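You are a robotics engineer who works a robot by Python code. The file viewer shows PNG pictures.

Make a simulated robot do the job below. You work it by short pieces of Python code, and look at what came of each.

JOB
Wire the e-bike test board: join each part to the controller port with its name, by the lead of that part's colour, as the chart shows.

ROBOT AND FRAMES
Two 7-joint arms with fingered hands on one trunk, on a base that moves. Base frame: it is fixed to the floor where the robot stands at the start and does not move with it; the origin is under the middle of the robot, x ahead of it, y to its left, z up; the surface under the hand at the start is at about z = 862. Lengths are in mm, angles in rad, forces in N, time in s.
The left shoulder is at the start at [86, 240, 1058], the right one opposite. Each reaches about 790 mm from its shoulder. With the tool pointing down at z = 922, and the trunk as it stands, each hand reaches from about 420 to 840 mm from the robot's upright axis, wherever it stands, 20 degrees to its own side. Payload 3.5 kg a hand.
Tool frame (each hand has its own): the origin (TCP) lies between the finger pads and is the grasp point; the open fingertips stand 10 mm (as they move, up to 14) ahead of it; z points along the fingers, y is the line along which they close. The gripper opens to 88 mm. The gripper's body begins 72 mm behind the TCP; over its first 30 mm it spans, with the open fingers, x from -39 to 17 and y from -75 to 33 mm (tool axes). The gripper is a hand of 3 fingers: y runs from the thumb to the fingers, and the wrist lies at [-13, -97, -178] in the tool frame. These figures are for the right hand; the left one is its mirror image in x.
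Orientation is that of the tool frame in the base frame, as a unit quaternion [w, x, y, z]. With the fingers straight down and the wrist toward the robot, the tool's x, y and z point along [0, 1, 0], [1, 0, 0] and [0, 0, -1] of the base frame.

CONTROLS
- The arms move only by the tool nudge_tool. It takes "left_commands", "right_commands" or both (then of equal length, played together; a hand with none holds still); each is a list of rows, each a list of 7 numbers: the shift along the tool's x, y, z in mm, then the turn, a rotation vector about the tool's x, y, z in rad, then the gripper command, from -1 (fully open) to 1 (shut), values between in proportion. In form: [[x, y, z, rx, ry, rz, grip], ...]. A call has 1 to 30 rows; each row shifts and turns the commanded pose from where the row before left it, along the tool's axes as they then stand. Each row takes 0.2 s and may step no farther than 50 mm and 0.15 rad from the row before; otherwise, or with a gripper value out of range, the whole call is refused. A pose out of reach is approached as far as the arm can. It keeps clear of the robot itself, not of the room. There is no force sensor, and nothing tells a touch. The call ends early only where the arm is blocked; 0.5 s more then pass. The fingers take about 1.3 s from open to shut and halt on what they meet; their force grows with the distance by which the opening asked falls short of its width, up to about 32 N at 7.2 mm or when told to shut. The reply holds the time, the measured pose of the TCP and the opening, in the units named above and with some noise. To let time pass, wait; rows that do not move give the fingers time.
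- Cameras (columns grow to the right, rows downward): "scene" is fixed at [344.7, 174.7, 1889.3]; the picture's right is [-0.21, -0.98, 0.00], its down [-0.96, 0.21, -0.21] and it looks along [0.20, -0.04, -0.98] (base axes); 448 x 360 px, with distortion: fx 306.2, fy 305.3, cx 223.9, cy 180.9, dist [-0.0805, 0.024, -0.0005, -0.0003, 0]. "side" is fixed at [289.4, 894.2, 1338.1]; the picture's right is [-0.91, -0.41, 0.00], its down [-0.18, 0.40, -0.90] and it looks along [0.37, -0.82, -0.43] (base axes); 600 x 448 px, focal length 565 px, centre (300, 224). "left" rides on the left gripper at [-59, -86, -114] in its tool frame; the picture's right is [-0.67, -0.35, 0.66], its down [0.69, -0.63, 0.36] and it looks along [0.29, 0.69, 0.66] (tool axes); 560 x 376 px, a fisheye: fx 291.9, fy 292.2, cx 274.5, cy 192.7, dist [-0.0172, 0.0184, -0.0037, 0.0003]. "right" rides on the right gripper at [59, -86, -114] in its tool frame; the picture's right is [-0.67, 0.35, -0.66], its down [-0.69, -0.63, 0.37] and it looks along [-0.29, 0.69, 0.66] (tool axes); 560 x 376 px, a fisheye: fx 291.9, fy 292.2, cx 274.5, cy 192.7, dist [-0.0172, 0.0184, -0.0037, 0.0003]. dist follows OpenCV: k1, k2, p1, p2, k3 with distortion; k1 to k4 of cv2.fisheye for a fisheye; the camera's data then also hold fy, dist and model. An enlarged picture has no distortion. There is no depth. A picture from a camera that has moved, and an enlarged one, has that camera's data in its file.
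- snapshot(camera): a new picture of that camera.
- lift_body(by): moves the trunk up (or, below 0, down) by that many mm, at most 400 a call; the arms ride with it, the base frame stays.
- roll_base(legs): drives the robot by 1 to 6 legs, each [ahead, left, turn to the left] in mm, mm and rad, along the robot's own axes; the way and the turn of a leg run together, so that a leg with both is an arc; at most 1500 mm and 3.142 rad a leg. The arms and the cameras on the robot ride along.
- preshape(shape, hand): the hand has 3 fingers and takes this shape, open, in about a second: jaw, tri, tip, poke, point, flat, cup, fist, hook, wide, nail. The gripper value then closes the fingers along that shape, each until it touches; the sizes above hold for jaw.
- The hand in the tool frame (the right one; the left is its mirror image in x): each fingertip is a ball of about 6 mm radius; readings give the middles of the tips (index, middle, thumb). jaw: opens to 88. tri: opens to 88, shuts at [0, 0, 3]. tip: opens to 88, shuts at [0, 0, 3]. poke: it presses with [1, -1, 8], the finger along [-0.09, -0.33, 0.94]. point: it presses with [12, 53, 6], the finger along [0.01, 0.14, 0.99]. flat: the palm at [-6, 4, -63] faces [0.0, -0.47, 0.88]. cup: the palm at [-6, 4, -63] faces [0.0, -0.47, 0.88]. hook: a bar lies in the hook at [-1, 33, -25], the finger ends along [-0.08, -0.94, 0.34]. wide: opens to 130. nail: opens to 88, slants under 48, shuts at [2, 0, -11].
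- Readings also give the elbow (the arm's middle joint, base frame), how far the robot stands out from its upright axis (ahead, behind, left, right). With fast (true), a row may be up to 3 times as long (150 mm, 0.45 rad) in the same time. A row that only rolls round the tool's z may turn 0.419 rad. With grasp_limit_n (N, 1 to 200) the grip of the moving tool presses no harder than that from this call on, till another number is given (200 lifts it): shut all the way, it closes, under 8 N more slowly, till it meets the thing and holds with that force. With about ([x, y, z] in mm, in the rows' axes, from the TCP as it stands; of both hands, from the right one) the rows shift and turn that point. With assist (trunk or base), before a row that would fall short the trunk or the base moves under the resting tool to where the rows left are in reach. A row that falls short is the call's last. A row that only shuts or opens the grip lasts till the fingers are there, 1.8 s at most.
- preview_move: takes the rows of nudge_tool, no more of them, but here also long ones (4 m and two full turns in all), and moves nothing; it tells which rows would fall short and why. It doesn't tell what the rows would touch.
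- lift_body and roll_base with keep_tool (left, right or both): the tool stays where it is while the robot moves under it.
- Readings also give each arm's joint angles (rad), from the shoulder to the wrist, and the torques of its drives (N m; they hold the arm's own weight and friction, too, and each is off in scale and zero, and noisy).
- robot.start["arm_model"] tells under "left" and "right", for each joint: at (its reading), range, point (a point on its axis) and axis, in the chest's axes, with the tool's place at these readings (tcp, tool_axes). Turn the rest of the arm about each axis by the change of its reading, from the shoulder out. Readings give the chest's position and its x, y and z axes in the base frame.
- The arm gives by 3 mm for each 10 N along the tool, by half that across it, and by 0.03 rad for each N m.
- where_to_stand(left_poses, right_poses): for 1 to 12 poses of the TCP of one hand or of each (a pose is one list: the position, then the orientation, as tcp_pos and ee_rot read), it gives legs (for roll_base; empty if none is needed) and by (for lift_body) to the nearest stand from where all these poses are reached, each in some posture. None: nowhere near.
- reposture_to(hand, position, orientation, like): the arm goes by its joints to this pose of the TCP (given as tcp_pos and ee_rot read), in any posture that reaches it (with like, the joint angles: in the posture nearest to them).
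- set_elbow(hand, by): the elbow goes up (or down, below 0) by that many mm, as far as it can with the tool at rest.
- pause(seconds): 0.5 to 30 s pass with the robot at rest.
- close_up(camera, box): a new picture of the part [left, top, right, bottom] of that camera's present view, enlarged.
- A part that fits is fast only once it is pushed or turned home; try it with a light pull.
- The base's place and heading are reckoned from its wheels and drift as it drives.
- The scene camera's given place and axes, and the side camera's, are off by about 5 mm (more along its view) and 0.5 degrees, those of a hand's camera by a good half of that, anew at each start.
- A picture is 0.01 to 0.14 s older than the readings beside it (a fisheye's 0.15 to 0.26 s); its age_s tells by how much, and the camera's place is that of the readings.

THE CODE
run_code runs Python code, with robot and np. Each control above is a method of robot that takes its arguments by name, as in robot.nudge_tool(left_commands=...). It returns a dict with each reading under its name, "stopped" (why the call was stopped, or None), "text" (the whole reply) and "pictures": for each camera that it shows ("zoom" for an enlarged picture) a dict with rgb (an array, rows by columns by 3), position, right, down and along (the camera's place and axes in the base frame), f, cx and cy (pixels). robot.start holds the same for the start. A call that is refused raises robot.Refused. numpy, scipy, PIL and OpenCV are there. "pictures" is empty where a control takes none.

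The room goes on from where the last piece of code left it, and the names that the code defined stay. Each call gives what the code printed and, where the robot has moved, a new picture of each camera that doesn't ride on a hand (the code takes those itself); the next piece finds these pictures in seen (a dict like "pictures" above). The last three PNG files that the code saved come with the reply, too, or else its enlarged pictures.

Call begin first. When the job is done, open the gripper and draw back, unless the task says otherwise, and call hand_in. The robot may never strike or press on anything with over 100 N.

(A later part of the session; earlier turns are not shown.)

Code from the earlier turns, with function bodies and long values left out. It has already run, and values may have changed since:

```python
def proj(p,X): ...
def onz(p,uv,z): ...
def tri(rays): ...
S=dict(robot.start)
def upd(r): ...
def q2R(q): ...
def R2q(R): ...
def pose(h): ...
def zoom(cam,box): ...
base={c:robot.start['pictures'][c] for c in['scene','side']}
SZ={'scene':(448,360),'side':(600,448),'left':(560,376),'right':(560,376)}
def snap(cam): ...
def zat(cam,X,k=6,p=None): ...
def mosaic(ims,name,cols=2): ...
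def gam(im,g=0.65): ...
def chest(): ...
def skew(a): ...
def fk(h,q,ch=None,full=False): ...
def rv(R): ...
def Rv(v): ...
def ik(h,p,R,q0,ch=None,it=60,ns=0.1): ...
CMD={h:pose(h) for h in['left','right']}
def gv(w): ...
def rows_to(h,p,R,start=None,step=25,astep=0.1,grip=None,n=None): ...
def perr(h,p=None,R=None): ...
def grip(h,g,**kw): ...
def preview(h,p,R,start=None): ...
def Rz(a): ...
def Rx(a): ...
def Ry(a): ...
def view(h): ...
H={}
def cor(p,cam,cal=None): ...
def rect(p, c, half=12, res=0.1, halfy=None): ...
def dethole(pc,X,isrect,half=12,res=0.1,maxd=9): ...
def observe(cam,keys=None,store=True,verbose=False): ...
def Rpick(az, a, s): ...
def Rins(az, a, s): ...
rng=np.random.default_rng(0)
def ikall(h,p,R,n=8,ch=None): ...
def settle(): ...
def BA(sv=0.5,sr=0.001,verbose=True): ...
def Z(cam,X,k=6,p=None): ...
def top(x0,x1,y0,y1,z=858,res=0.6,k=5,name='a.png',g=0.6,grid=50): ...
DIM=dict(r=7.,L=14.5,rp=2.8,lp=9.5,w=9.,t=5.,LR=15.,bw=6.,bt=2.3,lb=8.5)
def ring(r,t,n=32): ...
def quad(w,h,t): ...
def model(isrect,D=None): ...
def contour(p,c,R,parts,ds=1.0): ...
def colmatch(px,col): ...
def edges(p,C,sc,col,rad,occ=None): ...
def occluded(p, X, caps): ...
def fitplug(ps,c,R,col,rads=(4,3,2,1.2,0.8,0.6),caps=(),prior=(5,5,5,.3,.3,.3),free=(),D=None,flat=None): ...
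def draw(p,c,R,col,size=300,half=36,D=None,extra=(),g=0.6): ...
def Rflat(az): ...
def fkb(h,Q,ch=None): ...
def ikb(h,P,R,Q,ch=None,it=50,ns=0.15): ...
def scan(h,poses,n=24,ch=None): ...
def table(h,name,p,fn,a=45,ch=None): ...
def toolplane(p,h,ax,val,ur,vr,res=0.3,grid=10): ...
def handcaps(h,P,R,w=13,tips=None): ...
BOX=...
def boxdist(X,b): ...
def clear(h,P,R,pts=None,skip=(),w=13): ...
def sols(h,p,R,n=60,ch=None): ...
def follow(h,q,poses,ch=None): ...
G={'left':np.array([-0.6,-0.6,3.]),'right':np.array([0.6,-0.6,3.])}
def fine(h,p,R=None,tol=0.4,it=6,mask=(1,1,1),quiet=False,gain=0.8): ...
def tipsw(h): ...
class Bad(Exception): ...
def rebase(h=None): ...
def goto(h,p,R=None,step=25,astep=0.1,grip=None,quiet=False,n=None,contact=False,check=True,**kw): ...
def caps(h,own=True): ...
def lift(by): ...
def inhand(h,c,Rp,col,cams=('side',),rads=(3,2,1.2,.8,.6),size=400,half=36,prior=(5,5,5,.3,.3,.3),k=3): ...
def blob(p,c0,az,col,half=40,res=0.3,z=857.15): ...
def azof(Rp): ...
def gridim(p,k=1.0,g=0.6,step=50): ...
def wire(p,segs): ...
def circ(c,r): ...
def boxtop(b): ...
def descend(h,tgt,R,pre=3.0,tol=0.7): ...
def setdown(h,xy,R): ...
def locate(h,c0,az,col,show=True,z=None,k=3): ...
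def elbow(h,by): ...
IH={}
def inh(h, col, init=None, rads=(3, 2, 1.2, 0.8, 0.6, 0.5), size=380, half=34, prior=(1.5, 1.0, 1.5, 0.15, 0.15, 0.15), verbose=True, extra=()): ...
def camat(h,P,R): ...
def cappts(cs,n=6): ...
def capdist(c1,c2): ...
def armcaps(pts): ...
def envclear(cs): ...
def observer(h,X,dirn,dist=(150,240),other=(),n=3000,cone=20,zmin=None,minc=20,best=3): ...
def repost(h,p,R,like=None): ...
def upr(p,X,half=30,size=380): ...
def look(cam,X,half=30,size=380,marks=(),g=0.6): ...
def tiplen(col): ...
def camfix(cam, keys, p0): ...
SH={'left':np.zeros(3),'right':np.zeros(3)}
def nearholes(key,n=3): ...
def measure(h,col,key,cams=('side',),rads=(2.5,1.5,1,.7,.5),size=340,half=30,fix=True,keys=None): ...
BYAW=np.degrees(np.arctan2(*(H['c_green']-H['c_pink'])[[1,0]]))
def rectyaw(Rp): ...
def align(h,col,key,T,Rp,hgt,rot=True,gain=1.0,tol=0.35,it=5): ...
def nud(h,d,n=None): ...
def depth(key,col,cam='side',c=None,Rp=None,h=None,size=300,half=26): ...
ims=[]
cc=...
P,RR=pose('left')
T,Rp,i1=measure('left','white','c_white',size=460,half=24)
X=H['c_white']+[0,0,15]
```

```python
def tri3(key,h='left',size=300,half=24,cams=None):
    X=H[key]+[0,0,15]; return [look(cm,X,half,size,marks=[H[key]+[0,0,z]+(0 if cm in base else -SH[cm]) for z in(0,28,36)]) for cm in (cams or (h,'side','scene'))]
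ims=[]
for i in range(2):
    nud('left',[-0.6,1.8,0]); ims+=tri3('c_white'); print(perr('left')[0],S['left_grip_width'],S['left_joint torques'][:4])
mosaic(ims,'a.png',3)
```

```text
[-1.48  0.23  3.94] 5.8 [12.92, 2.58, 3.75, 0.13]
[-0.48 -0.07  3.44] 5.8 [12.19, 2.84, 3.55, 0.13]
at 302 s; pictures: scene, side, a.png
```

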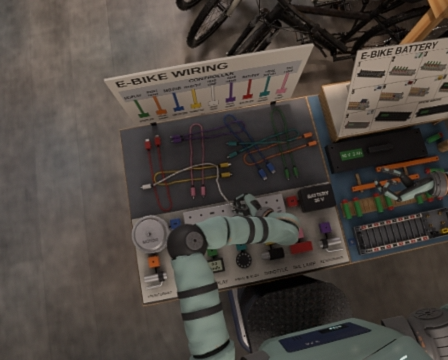

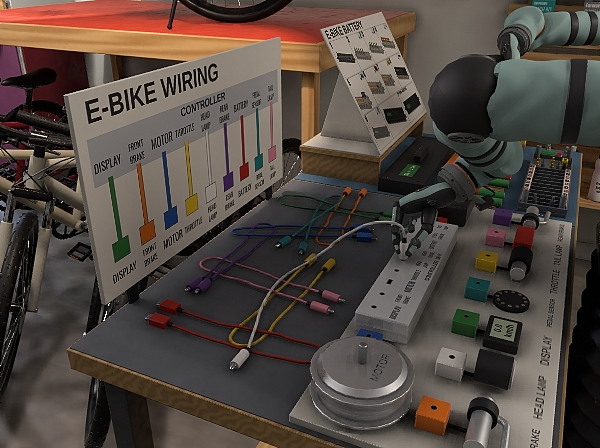

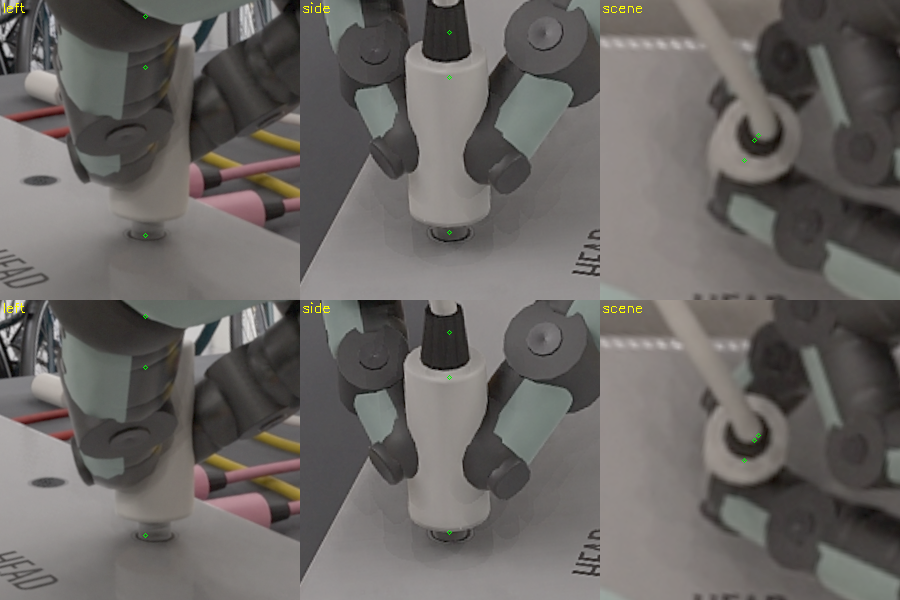

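```python
ims=[]
for i in range(2):
    nud('left',[-0.3,0,-2.2]); ims+=tri3('c_white'); print(perr('left')[0],S['left_grip_width'],S['left_joint torques'][:4])
mosaic(ims,'a.png',3)
```

```text
[-0.58 -0.67  4.34] 5.8 [10.54, 2.22, 2.69, 0.72]
[-1.78  0.33  4.54] 5.8 [11.98, 2.56, 3.52, 0.37]
at 304 s; pictures: scene, side, a.png
```

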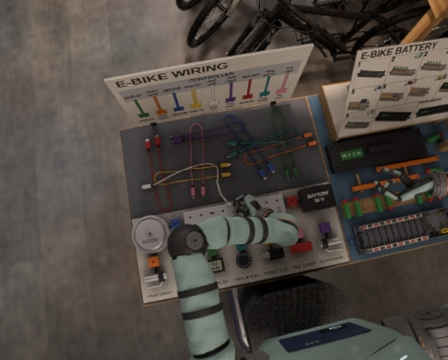

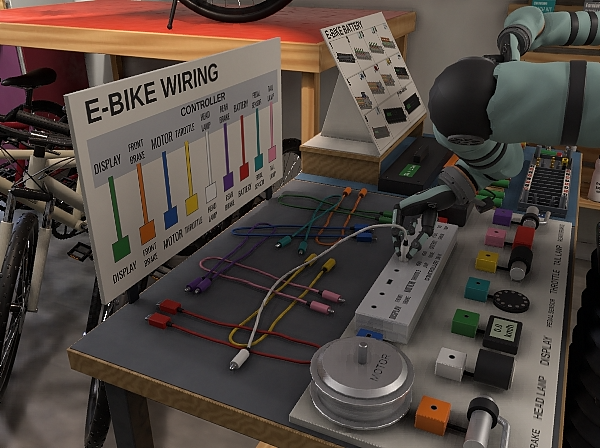

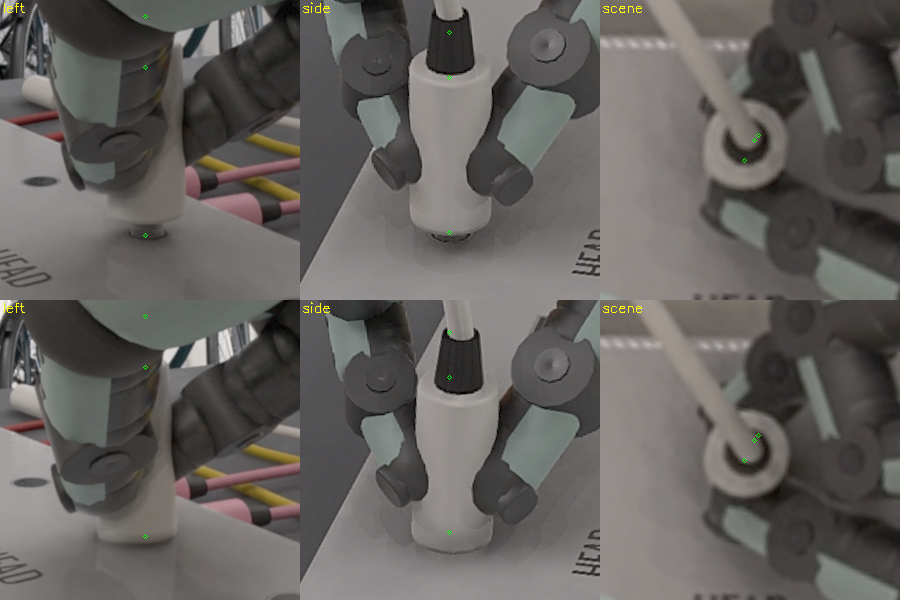

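```python
ims=[]
def st(h): print('err',perr(h)[0].round(1),'w',S[h+'_grip_width'],'tq',S[h+'_joint torques'][:4],'z',pose(h)[0][2])
nud('left',[0.9,-0.7,-1.5]); ims+=tri3('c_white'); st('left')
nud('left',[0.3,-2.5,7]); ims+=tri3('c_white'); st('left')
nud('left',[0,-1,2.5]); ims+=tri3('c_white'); st('left')
mosaic(ims,'a.png',3)
```

```text
err [-2.   1.6  3. ] w 5.8 tq [10.59, 2.21, 2.8, 0.46] z 908.8
err [-1.3  2.8  0.3] w 5.7 tq [18.96, 2.7, 6.45, 0.06] z 913.1
err [-2.4  3.7 -2. ] w 5.7 tq [21.17, 2.97, 7.46, -0.03] z 913.3
at 308 s; pictures: scene, side, a.png
```

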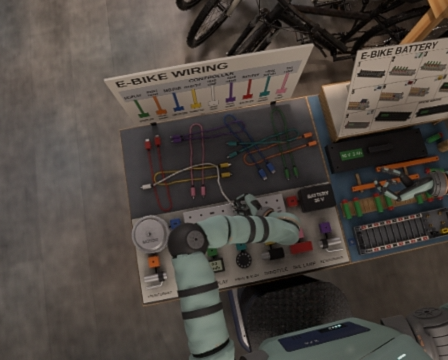

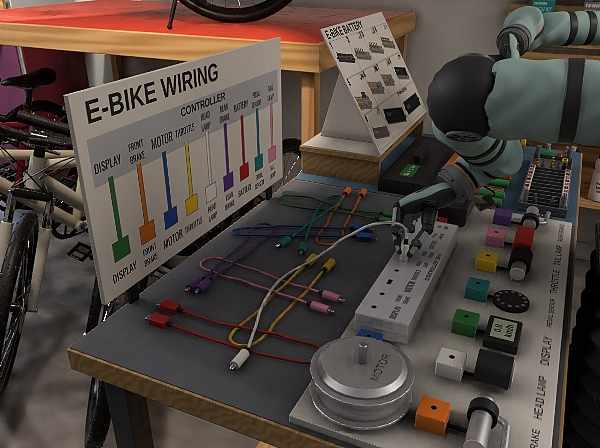

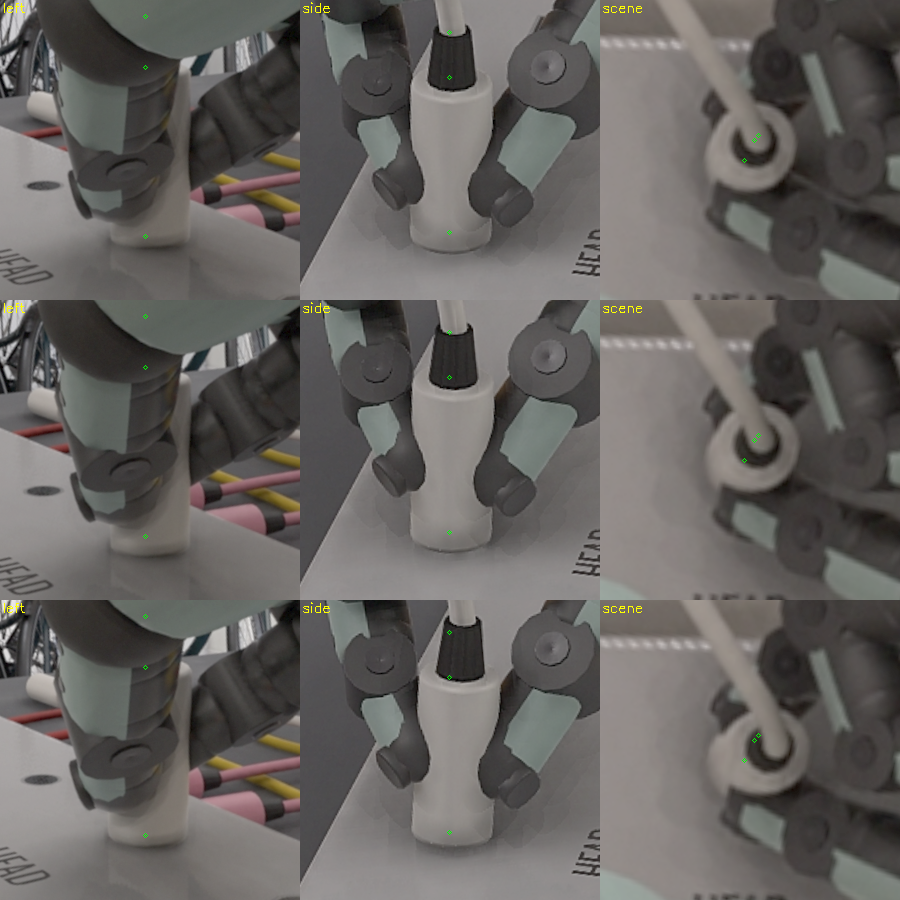

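```python
nud('left',[0.8,3,-7]); st('left'); nud('left',[0,-0.8,3]); st('left')
grip('left',gv(22)); settle()
P,RR=pose('left'); goto('left',CMD['left'][0]-25*RR[:,2],step=8,contact=True); goto('left',CMD['left'][0]+[0,-20,50],step=15); settle()
def seat(key,cams=('side','scene'),size=300):
    col=key[2:]; ps=[]
    for cm in cams:
        p0=base[cm] if cm in base else snap(cm); X=H[key]+[0,0,14]; s=np.zeros(3)
        if cm not in base:
            s,_=camfix(cm,nearholes(key,5)[1:],p0); s=np.zeros(3) if s is None else s
        p=Z(cm,X,k=min(6,SZ[cm][1]/(72*p0['f']/np.linalg.norm(X-p0['position']))),p=p0); p['position']=p['position']+s; ps.append(p)
    R0=np.c_[[0,0,-1.],Rz(BYAW)[:,0],np.cross([0,0,-1.],Rz(BYAW)[:,0])]
    c,Rp,info,_=fitplug(ps,H[key]+[0,0,13.8],R0,col,rads=(2.5,1.5,1,.7,.5),prior=(.5,.5,3,.05,.05,.05))
    F=c+13.85*Rp[:,0]; print(key,'shoulder-hole',(F-H[key]).round(2),'lean',np.degrees(Rp[:2,0]).round(1),info)
    return [draw(upr(p,c,26,size),c,Rp,col,size,25) for p in ps]
mosaic(seat('c_white',('left','side','scene'),400),'a.png',3)
```

```text
err [-1.5  0.7  3. ] w 5.1 tq [13.81, 2.98, 3.61, 0.3] z 911.3
err [-2.4  1.4 -0.1] w 7.8 tq [17.08, 2.98, 5.1, 0.09] z 911.2
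left at [453.1  97.2 929.3] err [-1.7  0.6  0.1] [ 0.2  0.1 -0.3] w 24.4
left at [452.7  78.5 981. ] err [-2.1  1.9  1.8] [ 0.2 -0.  -0.1] w 24.4
c_white shoulder-hole [ 0.14 -0.13 -0.02] lean [-0.7 -1.1] ['45/90', '60/85', '34/48']
at 317 s; pictures: scene, side, a.png
```

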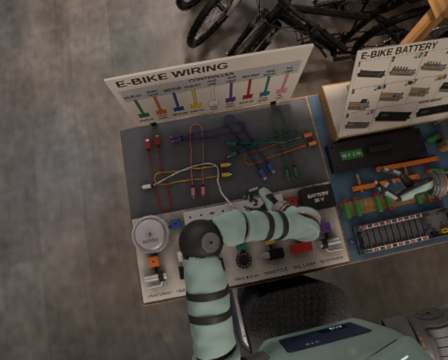

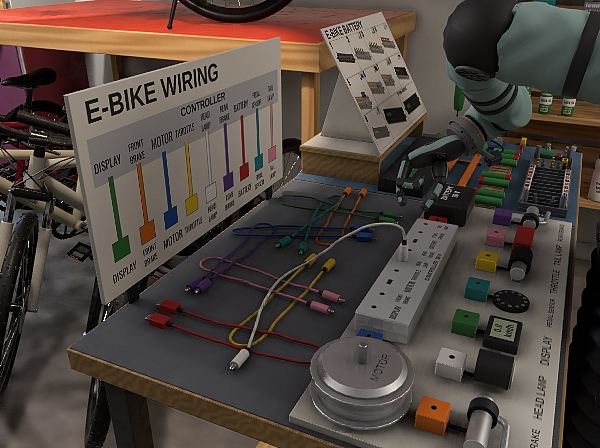

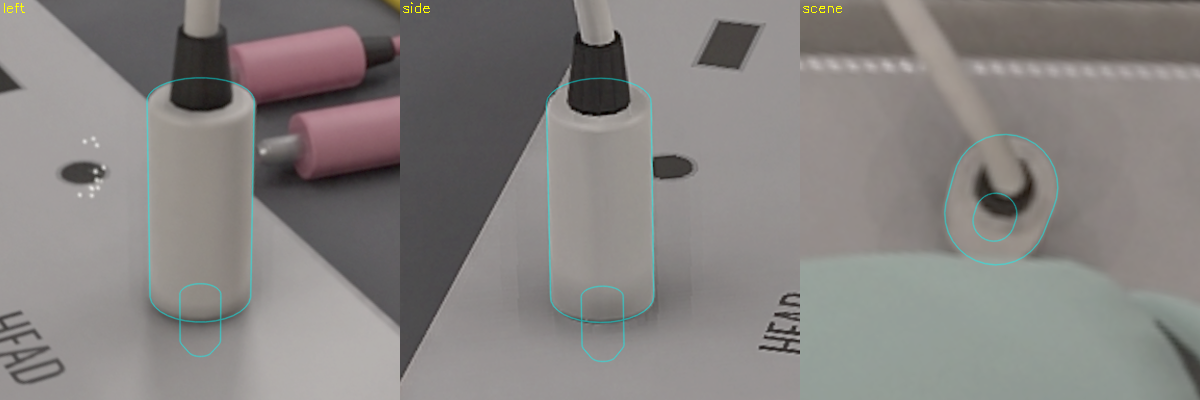

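```python
print(S['chest position'],S['chest axes'],S['stands out'],S['left_joint angles'])
DONE=['c_white']
def setobs():
    for k in list(BOX):
        if k[:2] in('c_','p_','a_'): del BOX[k]
    for k in DONE:
        x,y,z=H[k]; r=8.5 if k[2:] in('blue','red') else 6.5
        BOX[k]=([x-6,y-r,0],[x+6,y+r,z+30]); BOX['a_'+k]=([x-2,y-2,0],[x+2,y+2,z+55])
setobs()
goto('left',(470,100,1050),Rpick(-100,0,-1))
qn=np.array(S['left_joint angles'])
for dx,dy in[(0,0),(-60,0),(-120,0),(-180,0),(-60,-150),(-120,-150),(-180,-150)]:
    ch=(chest()[0]+[dx,dy,0],chest()[1]); row=[]
    for key in['p_blue','c_green','c_blue','c_red','c_pink','p_red']:
        f=follow('left',qn,[((560,100+dy,1000),Rpick(-110,50,-1)),((520,100+dy,1000),Rpick(-150,0,-1)),(H[key]+[0,0,80],Rins(180,46,-1)),(H[key]+[0,0,14],Rins(180,46,-1))],ch)
        row.append('%s %.2f/%.0f e%s'%(key,min(x[0] for x in f),max(x[1] for x in f),f[-1][3][3].round(-1).astype(int).tolist()))
    print(dx,dy,' | '.join(row))
print(f[-1][2])
```

```text
[3.5, -1.6, 1186.6] [[0.9949, 0.0002, -0.1009], [0.0, 1.0, 0.0018], [0.1009, -0.0018, 0.9949]] [492.0, 230.0, 301.0, 604.0] [1.843, 0.424, -1.763, 1.833, 1.965, -2.374, 2.414]
left at [ 468.8  101.2 1050.5] err [-1.2  1.2  0.5] [ 0.2 -0.  -0.1] w 24.4
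0 0 p_blue 0.42/0 e[70, 520, 1080] | c_green 0.35/0 e[110, 520, 1080] | c_blue 0.26/0 e[150, 500, 1060] | c_red 0.27/0 e[240, 410, 1020] | c_pink 0.38/0 e[280, 350, 1020] | p_red 0.44/0 e[300, 300, 1020]
-60 0 p_blue 0.49/0 e[60, 480, 1020] | c_green 0.49/0 e[80, 480, 1030] | c_blue 0.49/0 e[110, 460, 1020] | c_red 0.49/0 e[190, 380, 1010] | c_pink 0.49/0 e[220, 330, 1010] | p_red 0.49/0 e[230, 290, 1010]
-120 0 p_blue 0.37/0 e[50, 440, 1000] | c_green 0.37/0 e[70, 430, 1000] | c_blue 0.37/0 e[90, 420, 1000] | c_red 0.37/0 e[140, 350, 1000] | c_pink 0.37/0 e[170, 300, 1010] | p_red 0.37/0 e[180, 260, 1010]
-180 0 p_blue 0.27/88 e[50, 400, 1010] | c_green 0.27/88 e[60, 390, 1010] | c_blue 0.27/88 e[70, 370, 1000] | c_red 0.27/88 e[110, 310, 1010] | c_pink 0.27/88 e[130, 270, 1020] | p_red 0.27/88 e[130, 230, 1030]
-60 -150 p_blue 0.49/0 e[60, 330, 1010] | c_green 0.49/0 e[60, 330, 1020] | c_blue 0.49/0 e[60, 330, 1020] | c_red 0.48/0 e[110, 310, 1020] | c_pink 0.45/0 e[150, 280, 1010] | p_red 0.44/0 e[170, 250, 1000]
-120 -150 p_blue 0.37/0 e[70, 300, 1020] | c_green 0.37/0 e[60, 300, 1010] | c_blue 0.37/0 e[60, 290, 1000] | c_red 0.37/0 e[80, 270, 1000] | c_pink 0.37/0 e[110, 240, 1000] | p_red 0.37/0 e[120, 220, 990]
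-180 -150 p_blue 0.27/88 e[90, 260, 1070] | c_green 0.27/88 e[70, 260, 1040] | c_blue 0.27/88 e[60, 260, 1020] | c_red 0.27/88 e[70, 230, 1000] | c_pink 0.27/88 e[80, 200, 1000] | p_red 0.27/88 e[90, 180, 1000]
[ 0.82  0.49 -0.59  1.44  1.21 -0.96 -0.95]
at 319 s; pictures: scene, side
```

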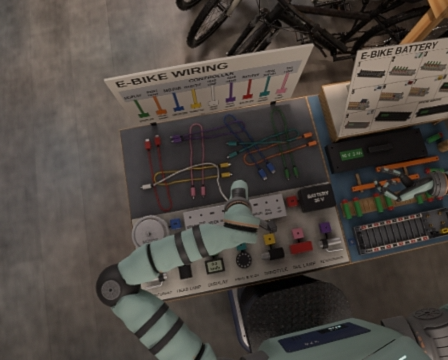

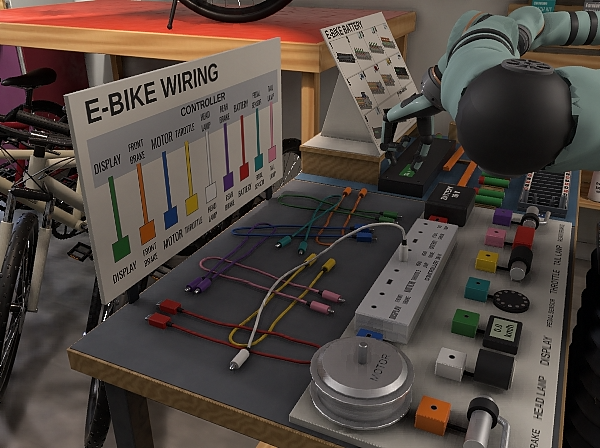

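```python
goto('left',(430,330,1080),Rpick(-110,0,-1))
ims=[look('side',X,55,450,g=0.5) for X in[(745,45,853),(668,10,853),(665,-115,853)]]+[look('scene',X,55,450,g=0.5) for X in[(745,45,853),(668,10,853),(665,-115,853)]]
mosaic(ims,'a.png',3)
```

```text
left at [ 429.7  331.7 1080.8] err [-0.3  1.7  0.8] [ 0.  -0.3  0. ] w 24.4
at 321 s; pictures: scene, side, a.png
```

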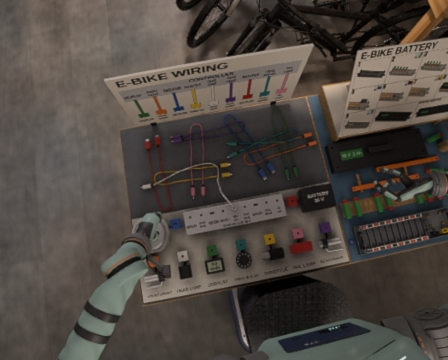

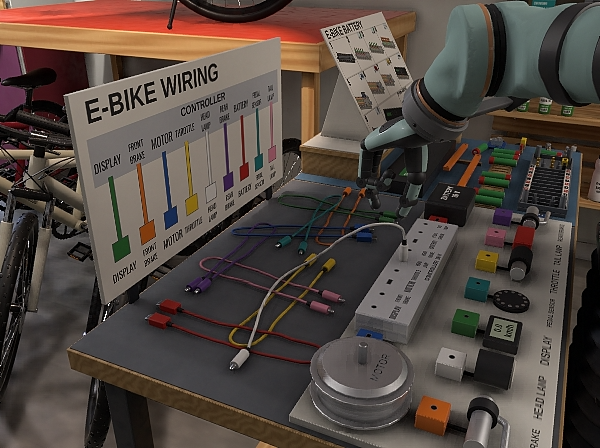

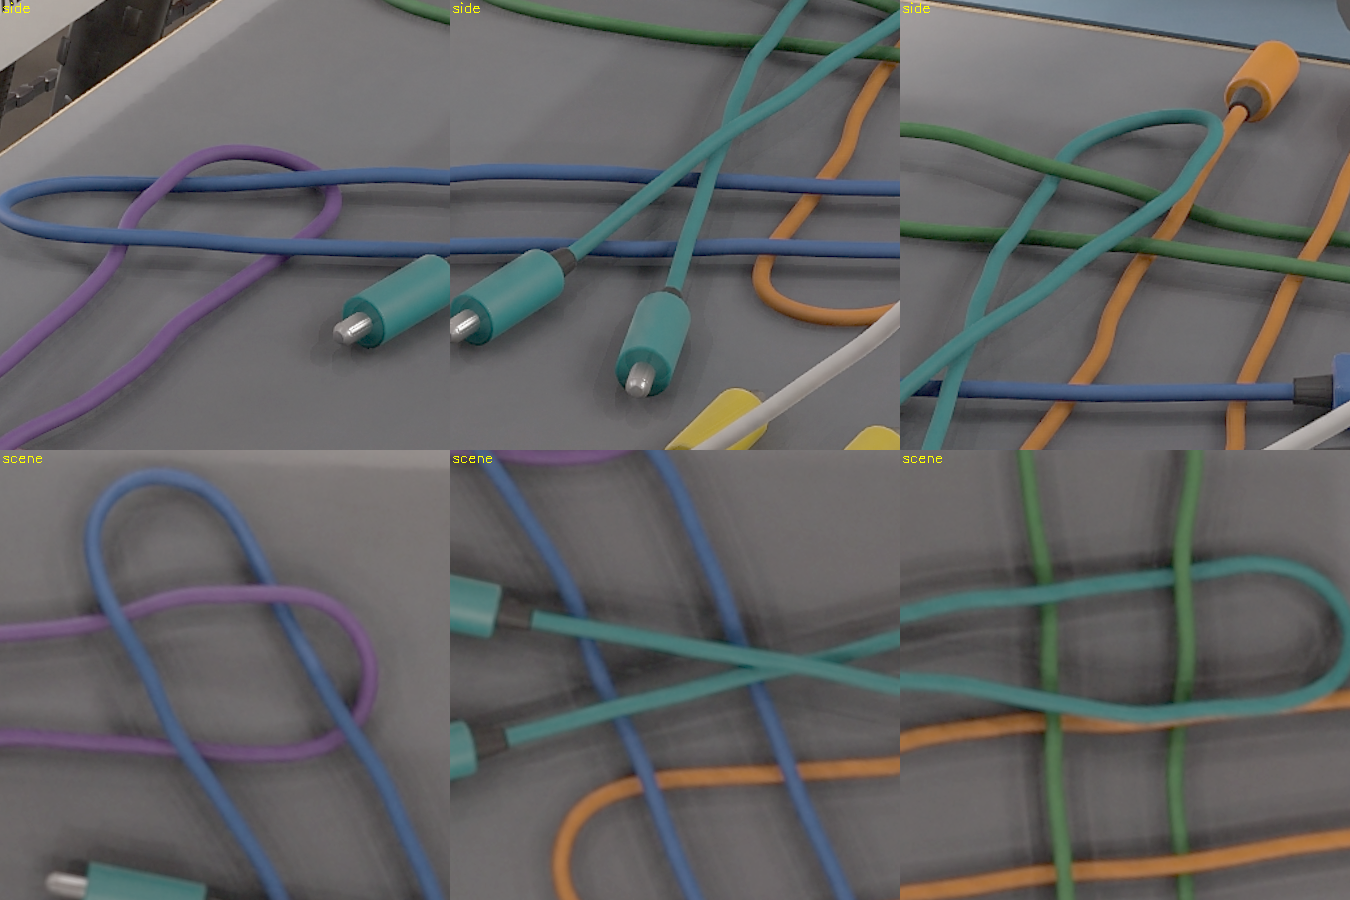

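```python
def armclear(h,P=None,R=None,skip=(0,3),w=24):
    _,_,pts,_=fk(h,S[h+'_joint angles'],full=True); P0,R0=pose(h); return clear(h,P0,R0,pts,skip=skip,w=w)
def WID(col): return 16.6 if col in('blue','red') else 13.
def refit(h,c,Rp,col,flat=True,rads=(3,2,1.2,.8,.6)):
    p=Z(h,c,k=3); c2,R2,info,_=fitplug([p],c,Rp,col,rads=rads,flat=c[2] if flat else None,caps=caps(h),prior=(3,3,1,.05,.05,.1) if flat else (3,3,1,.05,.03,.1)); n,m=map(int,info[0].split('/'))
    print('refit',(c2-c).round(1),round(azof(R2),1),info); return (c2,R2,draw(p,c2,R2,col,300,40,extra=tipsw(h)[[0,2]])) if n>25 else (c,Rp,draw(p,c,Rp,col,300,40))
def pick(h,c,Rp,col,a=0,s=None,back=0.,force=6,hover=45,op=11,zmin=858.0,up=15):
    s=s or (-1 if h=='left' else 1); R=Rpick(azof(Rp),a,s)
    def target(c,Rp):
        g=c-back*Rp[:,0]; g[2]=max(g[2]+0.3,zmin); return g-R@G[h]
    grip(h,gv(WID(col)+op))
    goto(h,target(c,Rp)+[0,0,hover],R,quiet=True); goto(h,target(c,Rp)+[0,0,9],R,step=10,quiet=True); settle(); print(armclear(h))
    c,Rp,im=refit(h,c,Rp,col); descend(h,target(c,Rp),R)
    grip(h,1,grasp_limit_n=force); upd(robot.pause(seconds=1.0)); P,RR=pose(h); IH[h]=(RR.T@(c-P),RR.T@Rp); w0=S[h+'_grip_width']
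    goto(h,CMD[h][0]+[0,0,3],quiet=True,contact=True); settle(); goto(h,CMD[h][0]+[0,0,up-3],step=6,quiet=True); settle(); print('w',w0,S[h+'_grip_width'])
    return [im,inh(h,col,size=300)]
def find(c0,az,col,cams=('scene','side'),flat=None,half=30):
    z=flat or (856.1 if col in('blue','red') else 857.15); c0=np.array([c0[0],c0[1],c0[2] if len(c0)>2 else z]); ps=[Z(cm,c0,k=6 if cm in base else 3.5) for cm in cams]
    c,az=blob(ps[0],c0,az,col,z=c0[2],half=half)
    c,Rp,info,_=fitplug(ps,c,Rflat(az),col,rads=(4,3,2,1.2,.8,.6),flat=flat,prior=(5,5,3,.1,.2,.3)); print('found',col,c.round(1),'az %.1f pitch %.1f roll %.1f'%(azof(Rp),np.degrees(Rp[2,0]),np.degrees(Rp[2,1])),info)
    return c,Rp,[draw(upr(p,c,40,300),c,Rp,col,300,38) for p in ps]
c,Rp,ims=find((557,-9),-163,'blue')
goto('left',(530,40,1040),Rpick(-150,0,-1))
ims+=pick('left',c,Rp,'blue',force=8,up=20); mosaic(ims,'a.png',4)
```

```text
found blue [556.9  -9.4 856.7] az -162.9 pitch -0.6 roll -0.2 ['100/110', '70/107']
left at [ 527.2   41.  1038.8] err [-2.8  1.  -1.2] [ 0.3 -0.2 -0.1] w 24.4
[(21.8, 4, 'table'), (25.6, 1, 'table'), (38.4, 8, 'table')]
refit [1.3 0.4 0. ] -164.3 ['71/111']
down: off [-0.2  0.2  0.6] cmd [ 1.3 -1.4 -0.7] tips z [858.4 860.6]
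w 16.0 16.0
in tool [-3.2  0.3  3. ] a=-2.8 side=-1.1 tip [-25.5  -0.1   1.9] ['62/109'] w 16.0 | world dir [-0.96 -0.28  0.04]
at 337 s; pictures: scene, side, a.png
```

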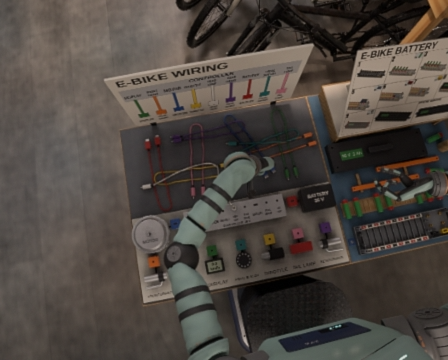

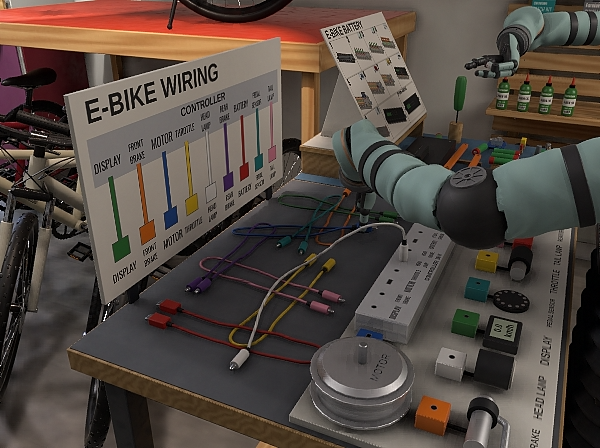

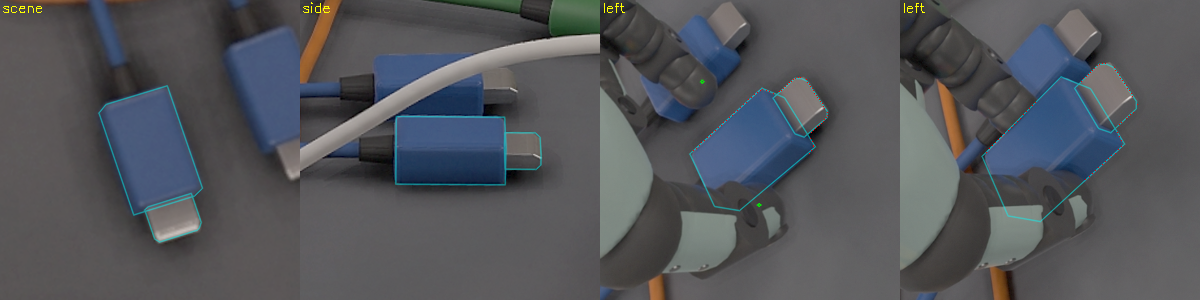

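```python
def sv(box=(150,160,450,384)): return gam(zoom('side',box),0.55)
ims=[]
for p in [(520,-10,960),(470,-10,1030),(430,0,1090)]:
    goto('left',p,Rpick(-165,0,-1),step=10); ims.append(sv((200,130,460,324)))
mosaic(ims,'a.png',3)
```

```text
left at [517.4  -8.8 959.7] err [-2.6  1.2 -0.3] [ 0.2 -0.1 -0.1] w 16.0
left at [ 468.7   -9.  1031.3] err [-1.3  1.   1.3] [ 0.2 -0.1  0.1] w 16.0
left at [ 428.7    0.8 1091.7] err [-1.3  0.8  1.7] [ 0.2 -0.1  0.1] w 15.6
at 344 s; pictures: scene, side, a.png
```

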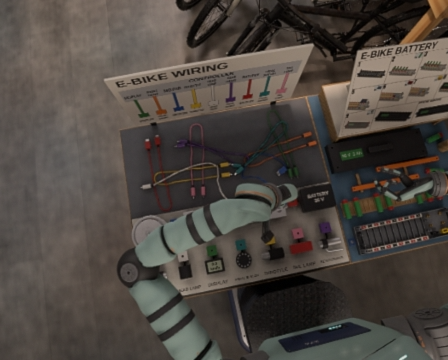

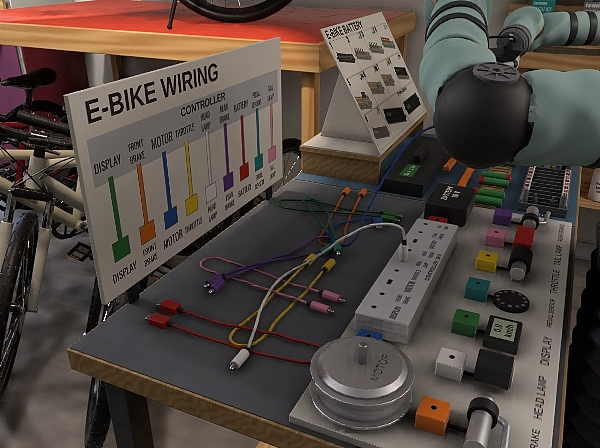

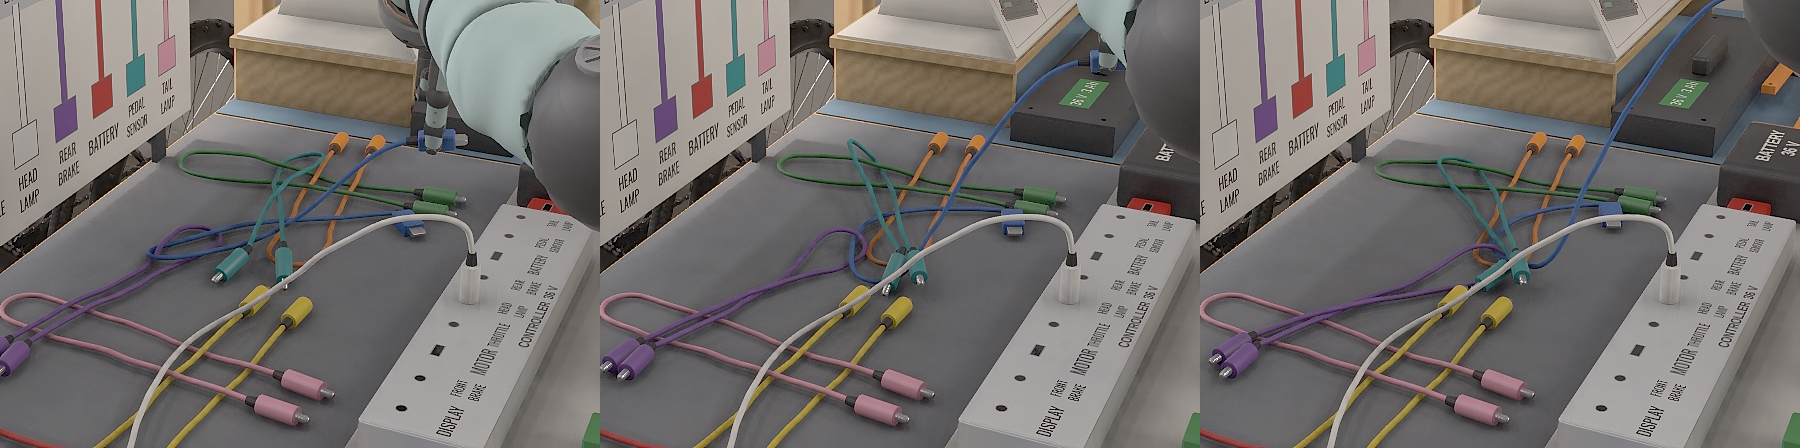

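```python
mosaic([look('side',(590,20,860),85,560,g=0.5),look('scene',(600,20,860),110,560,g=0.5),look('right',(590,20,860),110,560,g=0.5)],'a.png',3)
```

```text
at 346 s; pictures: a.png
```

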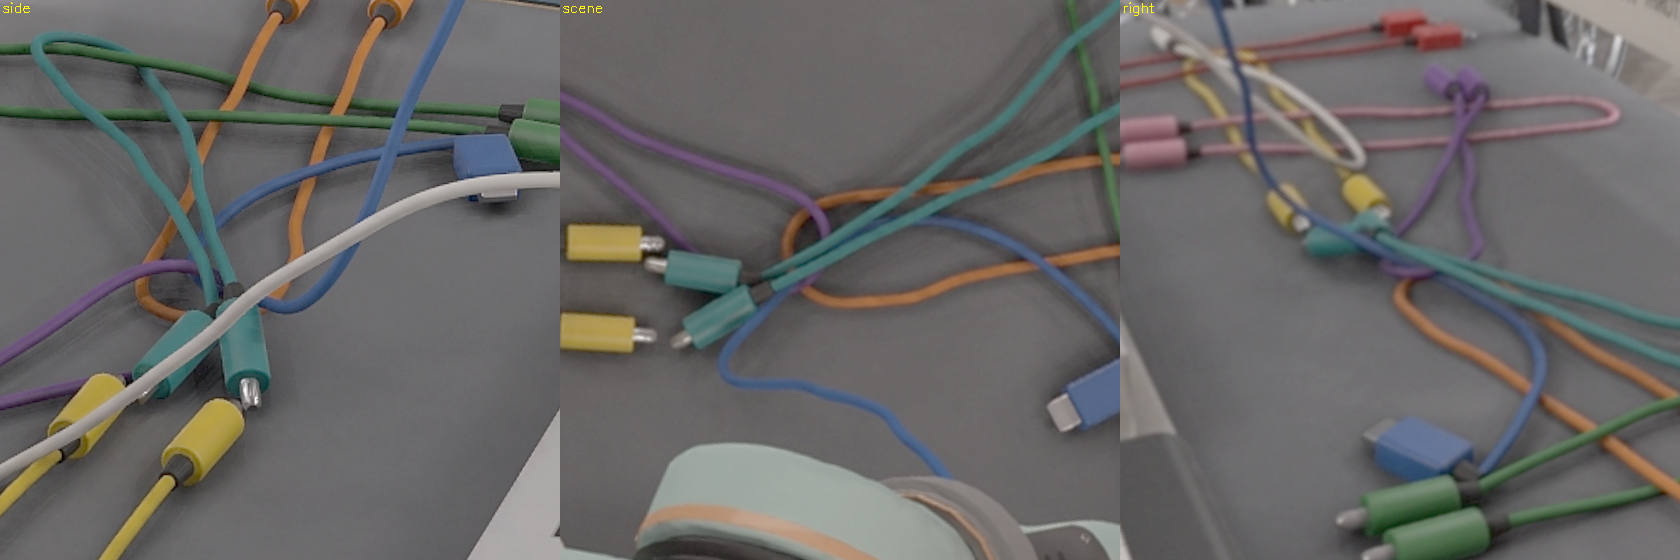

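```python
ims=[]
for p in [(540,60,1170),(580,80,1250),(590,90,1330)]:
    goto('left',p,Rpick(-140,0,-1),step=10); ims.append(sv((210,100,430,324)))
mosaic(ims,'a.png',3)
```

```text
left at [ 538.3   60.5 1170. ] err [-1.7  0.5  0. ] [ 0.  -0.1 -0. ] w 15.9
left at [ 576.5   79.4 1250.1] err [-3.5 -0.6  0.1] [ 0.  0. -0.] w 16.1
left at [ 588.2   89.2 1330.8] err [-1.8 -0.8  0.8] [ 0.1 -0.1 -0.1] w 15.2
at 355 s; pictures: scene, side, a.png
```

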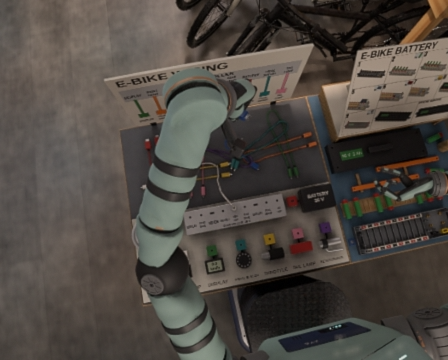

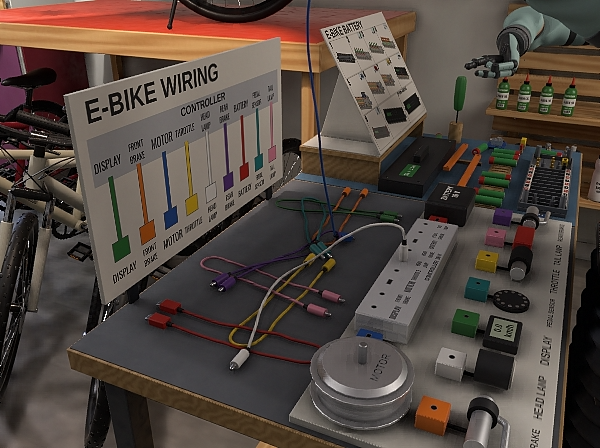

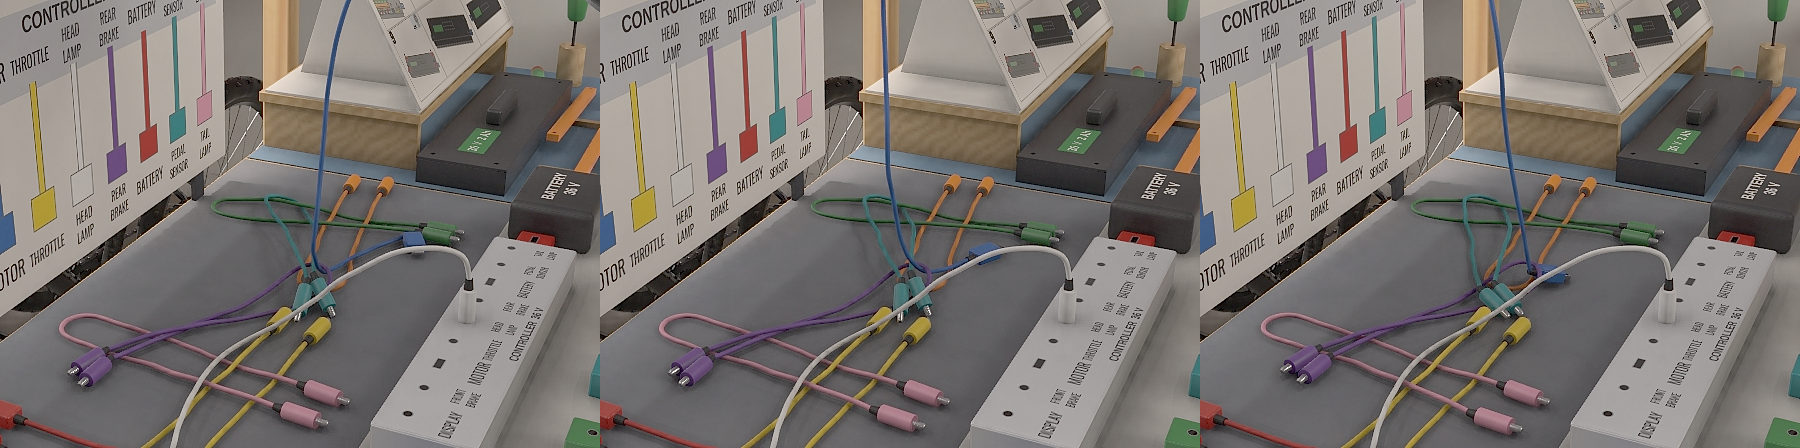

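```python
ims=[]
for p in [(590,70,1375),(590,50,1420)]:
    goto('left',p,Rpick(-140,0,-1),step=8); ims.append(look('side',(590,40,890),80,400))
ims.append(inh('left','blue',size=400))
mosaic(ims,'a.png',3)
```

```text
left at [ 588.3   69.9 1376.2] err [-1.7 -0.1  1.2] [ 0.1 -0.1 -0.1] w 14.8
Traceback (most recent call last):
  File "code56", line 3, in <module>
    goto('left',p,Rpick(-140,0,-1),step=8); ims.append(look('side',(590,40,890),80,400))
    ~~~~^^^^^^^^^^^^^^^^^^^^^^^^^^^^^^^^^^
  File "code20", line 11, in goto
    if not t.startswith('every row'): raise Bad(t)
                                      ^^^^^^^^^^^^
Bad: left hand would fall short: row 1, 2, 3, 4, 5, 6, 7 (row 1: the arm is stretched; short by 8.0 mm and 0.0 rad; the last pose is in reach with the trunk moved by 100.0 mm; with assist the robot looks for a place from which the rows are in reach)
left fingertips at the last pose, as now bent (base frame): [[597.0, 39.0, 1417.0], [592.0, 56.0, 1469.0], [580.0, 59.0, 1417.0]]
at 361 s; pictures: scene, side, 817_zoom.png
```

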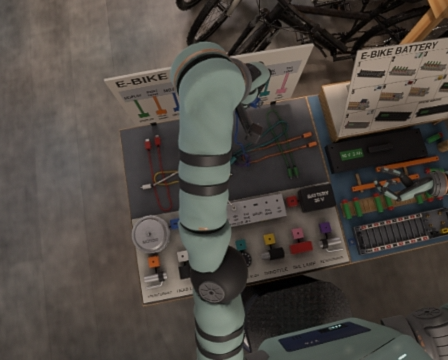

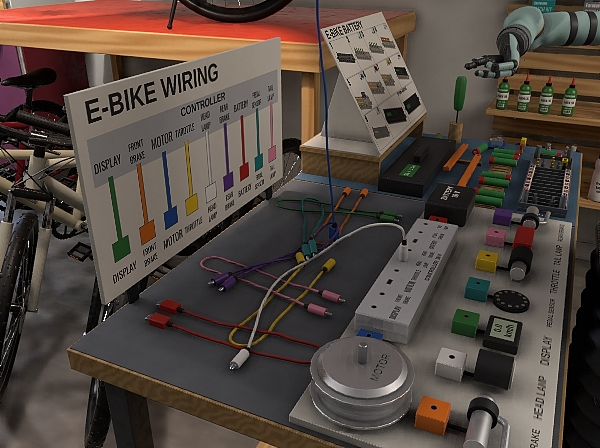

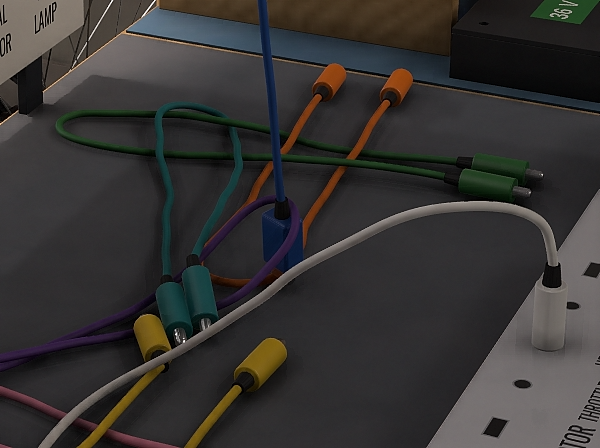

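```python
ims=[]
goto('left',(580,130,1375),step=8); settle(); ims.append(look('side',(590,40,890),70,400))
lift(40); settle(); ims.append(look('side',(590,70,900),70,400)); ims.append(look('right',(590,70,900),70,400))
mosaic(ims,'a.png',3)
```

```text
left at [ 577.7  129.6 1375.5] err [-2.3 -0.4  0.5] [ 0.1 -0.1 -0.1] w 14.8
trunk [-8.1, -1.4, 1228.4] [-302.0, 153.0] [ 580.9  130.6 1413.8] [ 429.4 -260.6 1169. ]
at 370 s; pictures: scene, side, a.png
```

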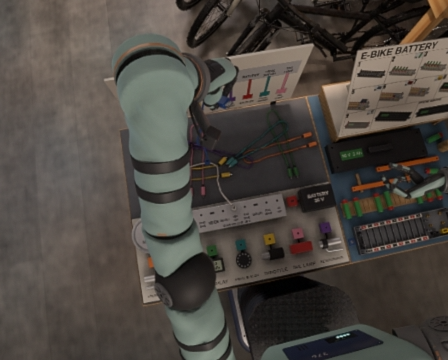

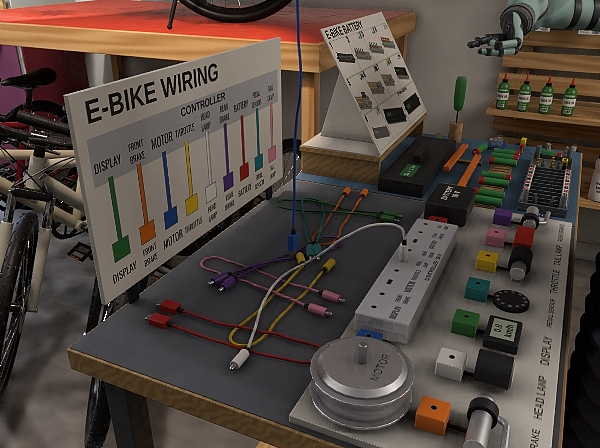

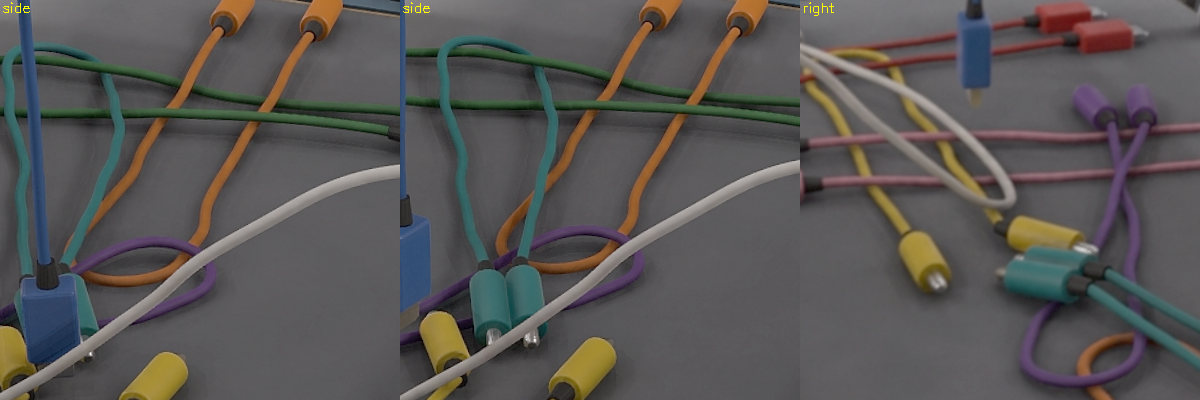

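```python
def chest_at(z):
    x=np.interp(z,[1067,1185,1228,1300],[45.8,4,-8,-25]); a=np.interp(z,[1067,1185,1228,1300],[0.247,0.101,0.06,0.0]); return np.array([x,0,z]),Rv([0,a,0])
print(S['chest axes'])
def pickmap(h,az,a,z,xs,ys,q0=(0.8,0.7,-0.6,1.2,2.0,-1.0,0.4),n=10,s=-1):
    ch=chest_at(z); P=np.array([(x,y,859) for x in xs for y in ys],float); R=Rpick(az,a,s); N=len(P)
    Q=np.tile(q0,(N*n,1))+rng.normal(size=(N*n,7))*[.4,.3,.8,.2,.5,.3,.5]; Q,e,m,pts=ikb(h,np.repeat(P,n,0),np.tile(R,(N*n,1,1)),Q,ch,it=30,ns=0.03)
    f=np.linspace(0,1,12)[None,:,None]; X=pts[:,3:4]*(1-f)+pts[:,5:6]*f
    cl=np.minimum(boxdist(X,([450,-30,0],[500,262,960])).min(1),np.minimum(boxdist(X,([330,-170,0],[345,410,945])).min(1),boxdist(X,BOX['shaft']).min(1)))-48
    cl=np.where((e<2)&(m>0.15),cl,-99).reshape(N,n).max(1).reshape(len(xs),len(ys)); return cl
xs=[760,720,680,640,600,560]; ys=[300,200,100,0,-100]
for z in(1067,1185):
    M=[pickmap('left',az,50,z,xs,ys) for az in(-120,-90,-60,-30)]; print('z',z,'az -120 | -90 | -60 | -30, y=',ys)
    for i,x in enumerate(xs): print(x,' | '.join(' '.join('%4d'%v if v>-99 else '   -' for v in m[i]) for m in M))
```

```text
[[0.9979, 0.0001, -0.065], [0.0, 1.0, 0.0012], [0.065, -0.0012, 0.9979]]
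z 1067 az -120 | -90 | -60 | -30, y= [300, 200, 100, 0, -100]
760    -    -    -    -    - |    -   14  -13   -6    - |   50   21  -47  -30   -9 |   -3  -46  -48  -48    -
720    -    -    -    -    - |    6    2    9    5  -11 |   47    0  -47  -45  -48 |    0  -48  -48  -48  -45
680    -   25   -9  -16    - |   20   27   -1    8   12 |   27  -19  -36  -48  -33 |  -20  -48  -48  -48  -44
640    5  -10  -12  -11  -18 |   26   14  -16  -11  -11 |    5  -32  -44  -44  -48 |  -46  -44  -48  -48  -48
600   -7  -35   -7  -15  -13 |   22   -1  -43  -43  -43 |  -17  -31  -47  -48  -48 |  -12  -47  -46  -48    -
560   21  -10   -8  -29  -25 |    9    2  -44  -44  -44 |  -12  -37  -48  -46  -48 |   -2   -2  -46  -15   -2
z 1185 az -120 | -90 | -60 | -30, y= [300, 200, 100, 0, -100]
760    -    -    -    -    - |    -    -    -    -    - |    -   -2    -    -    - |   -8  -11    -    -    -
720    -    -    -    -    - |    -    -    -    -    - |   32    1  -24  -20    - |   -7  -11  -30  -23    -
680    -    -    -    -    - |    -   38  -15  -12    - |   29  -19  -37  -39  -36 |  -20  -40  -43  -40    -
640    -    -    -    -    - |   18   19  -27  -15  -19 |   -6  -32  -44  -44  -44 |  -21  -44  -44  -44    -
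600    -    -   -6  -11    - |   18   13  -43  -43  -43 |  -17  -31  -40  -40  -40 |  -22  -24  -44  -35    -
560   28    6  -18  -25  -26 |    9    1  -44  -44  -44 |  -12    0  -10  -30   -3 |  -23  -13   -3  -40  -26
at 370 s; pictures: none, as the robot has not moved
```

```python
goto('left',(600,110,1390),Rpick(-120,20,-1),step=8)
print(preview('left',np.array((720,50,1370)),Rpick(-100,45,-1)))
goto('left',(660,80,1385),Rpick(-100,45,-1),step=8); upd(robot.pause(seconds=2))
print(S['left_joint angles'])
mosaic([look('side',(670,80,900),100,400),look('right',(670,80,900),100,400),inh('left','blue',size=400)],'a.png',3)
```

```text
left at [ 598.3  109.5 1392.4] err [-1.7 -0.5  2.4] [ 0.1 -0.2 -0. ] w 14.8
left hand would fall short: row 1 (row 1: the arm is stretched; short by 121.0 mm and 0.489 rad; no clear posture reaches the last pose from here; it does with the base 100.0 mm ahead and 0.0 to the left and the trunk moved by 150.0; it does with the tool turned by [-0.07, -0.367, 0.367] rad about the base axes; with assist the robot looks for a place from which the rows are in reach)
left fingertips at the last pose, as now bent (base frame): [[731.0, 45.0, 1371.0], [722.0, 89.0, 1402.0], [705.0, 49.0, 1370.0]]
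left at [ 656.3   78.8 1386.5] err [-3.7 -1.2  1.5] [ 0.1 -0.3 -0.1] w 14.8
[1.925, 0.497, -0.377, 0.3, 1.876, -1.66, 0.848]
in tool [-2.4  2.2  2.2] a=7.1 side=12.7 tip [-24.    7.1   4.9] ['21/105'] w 14.8 | world dir [ 0.08 -0.8   0.6 ]
at 380 s; pictures: scene, side, a.png
```

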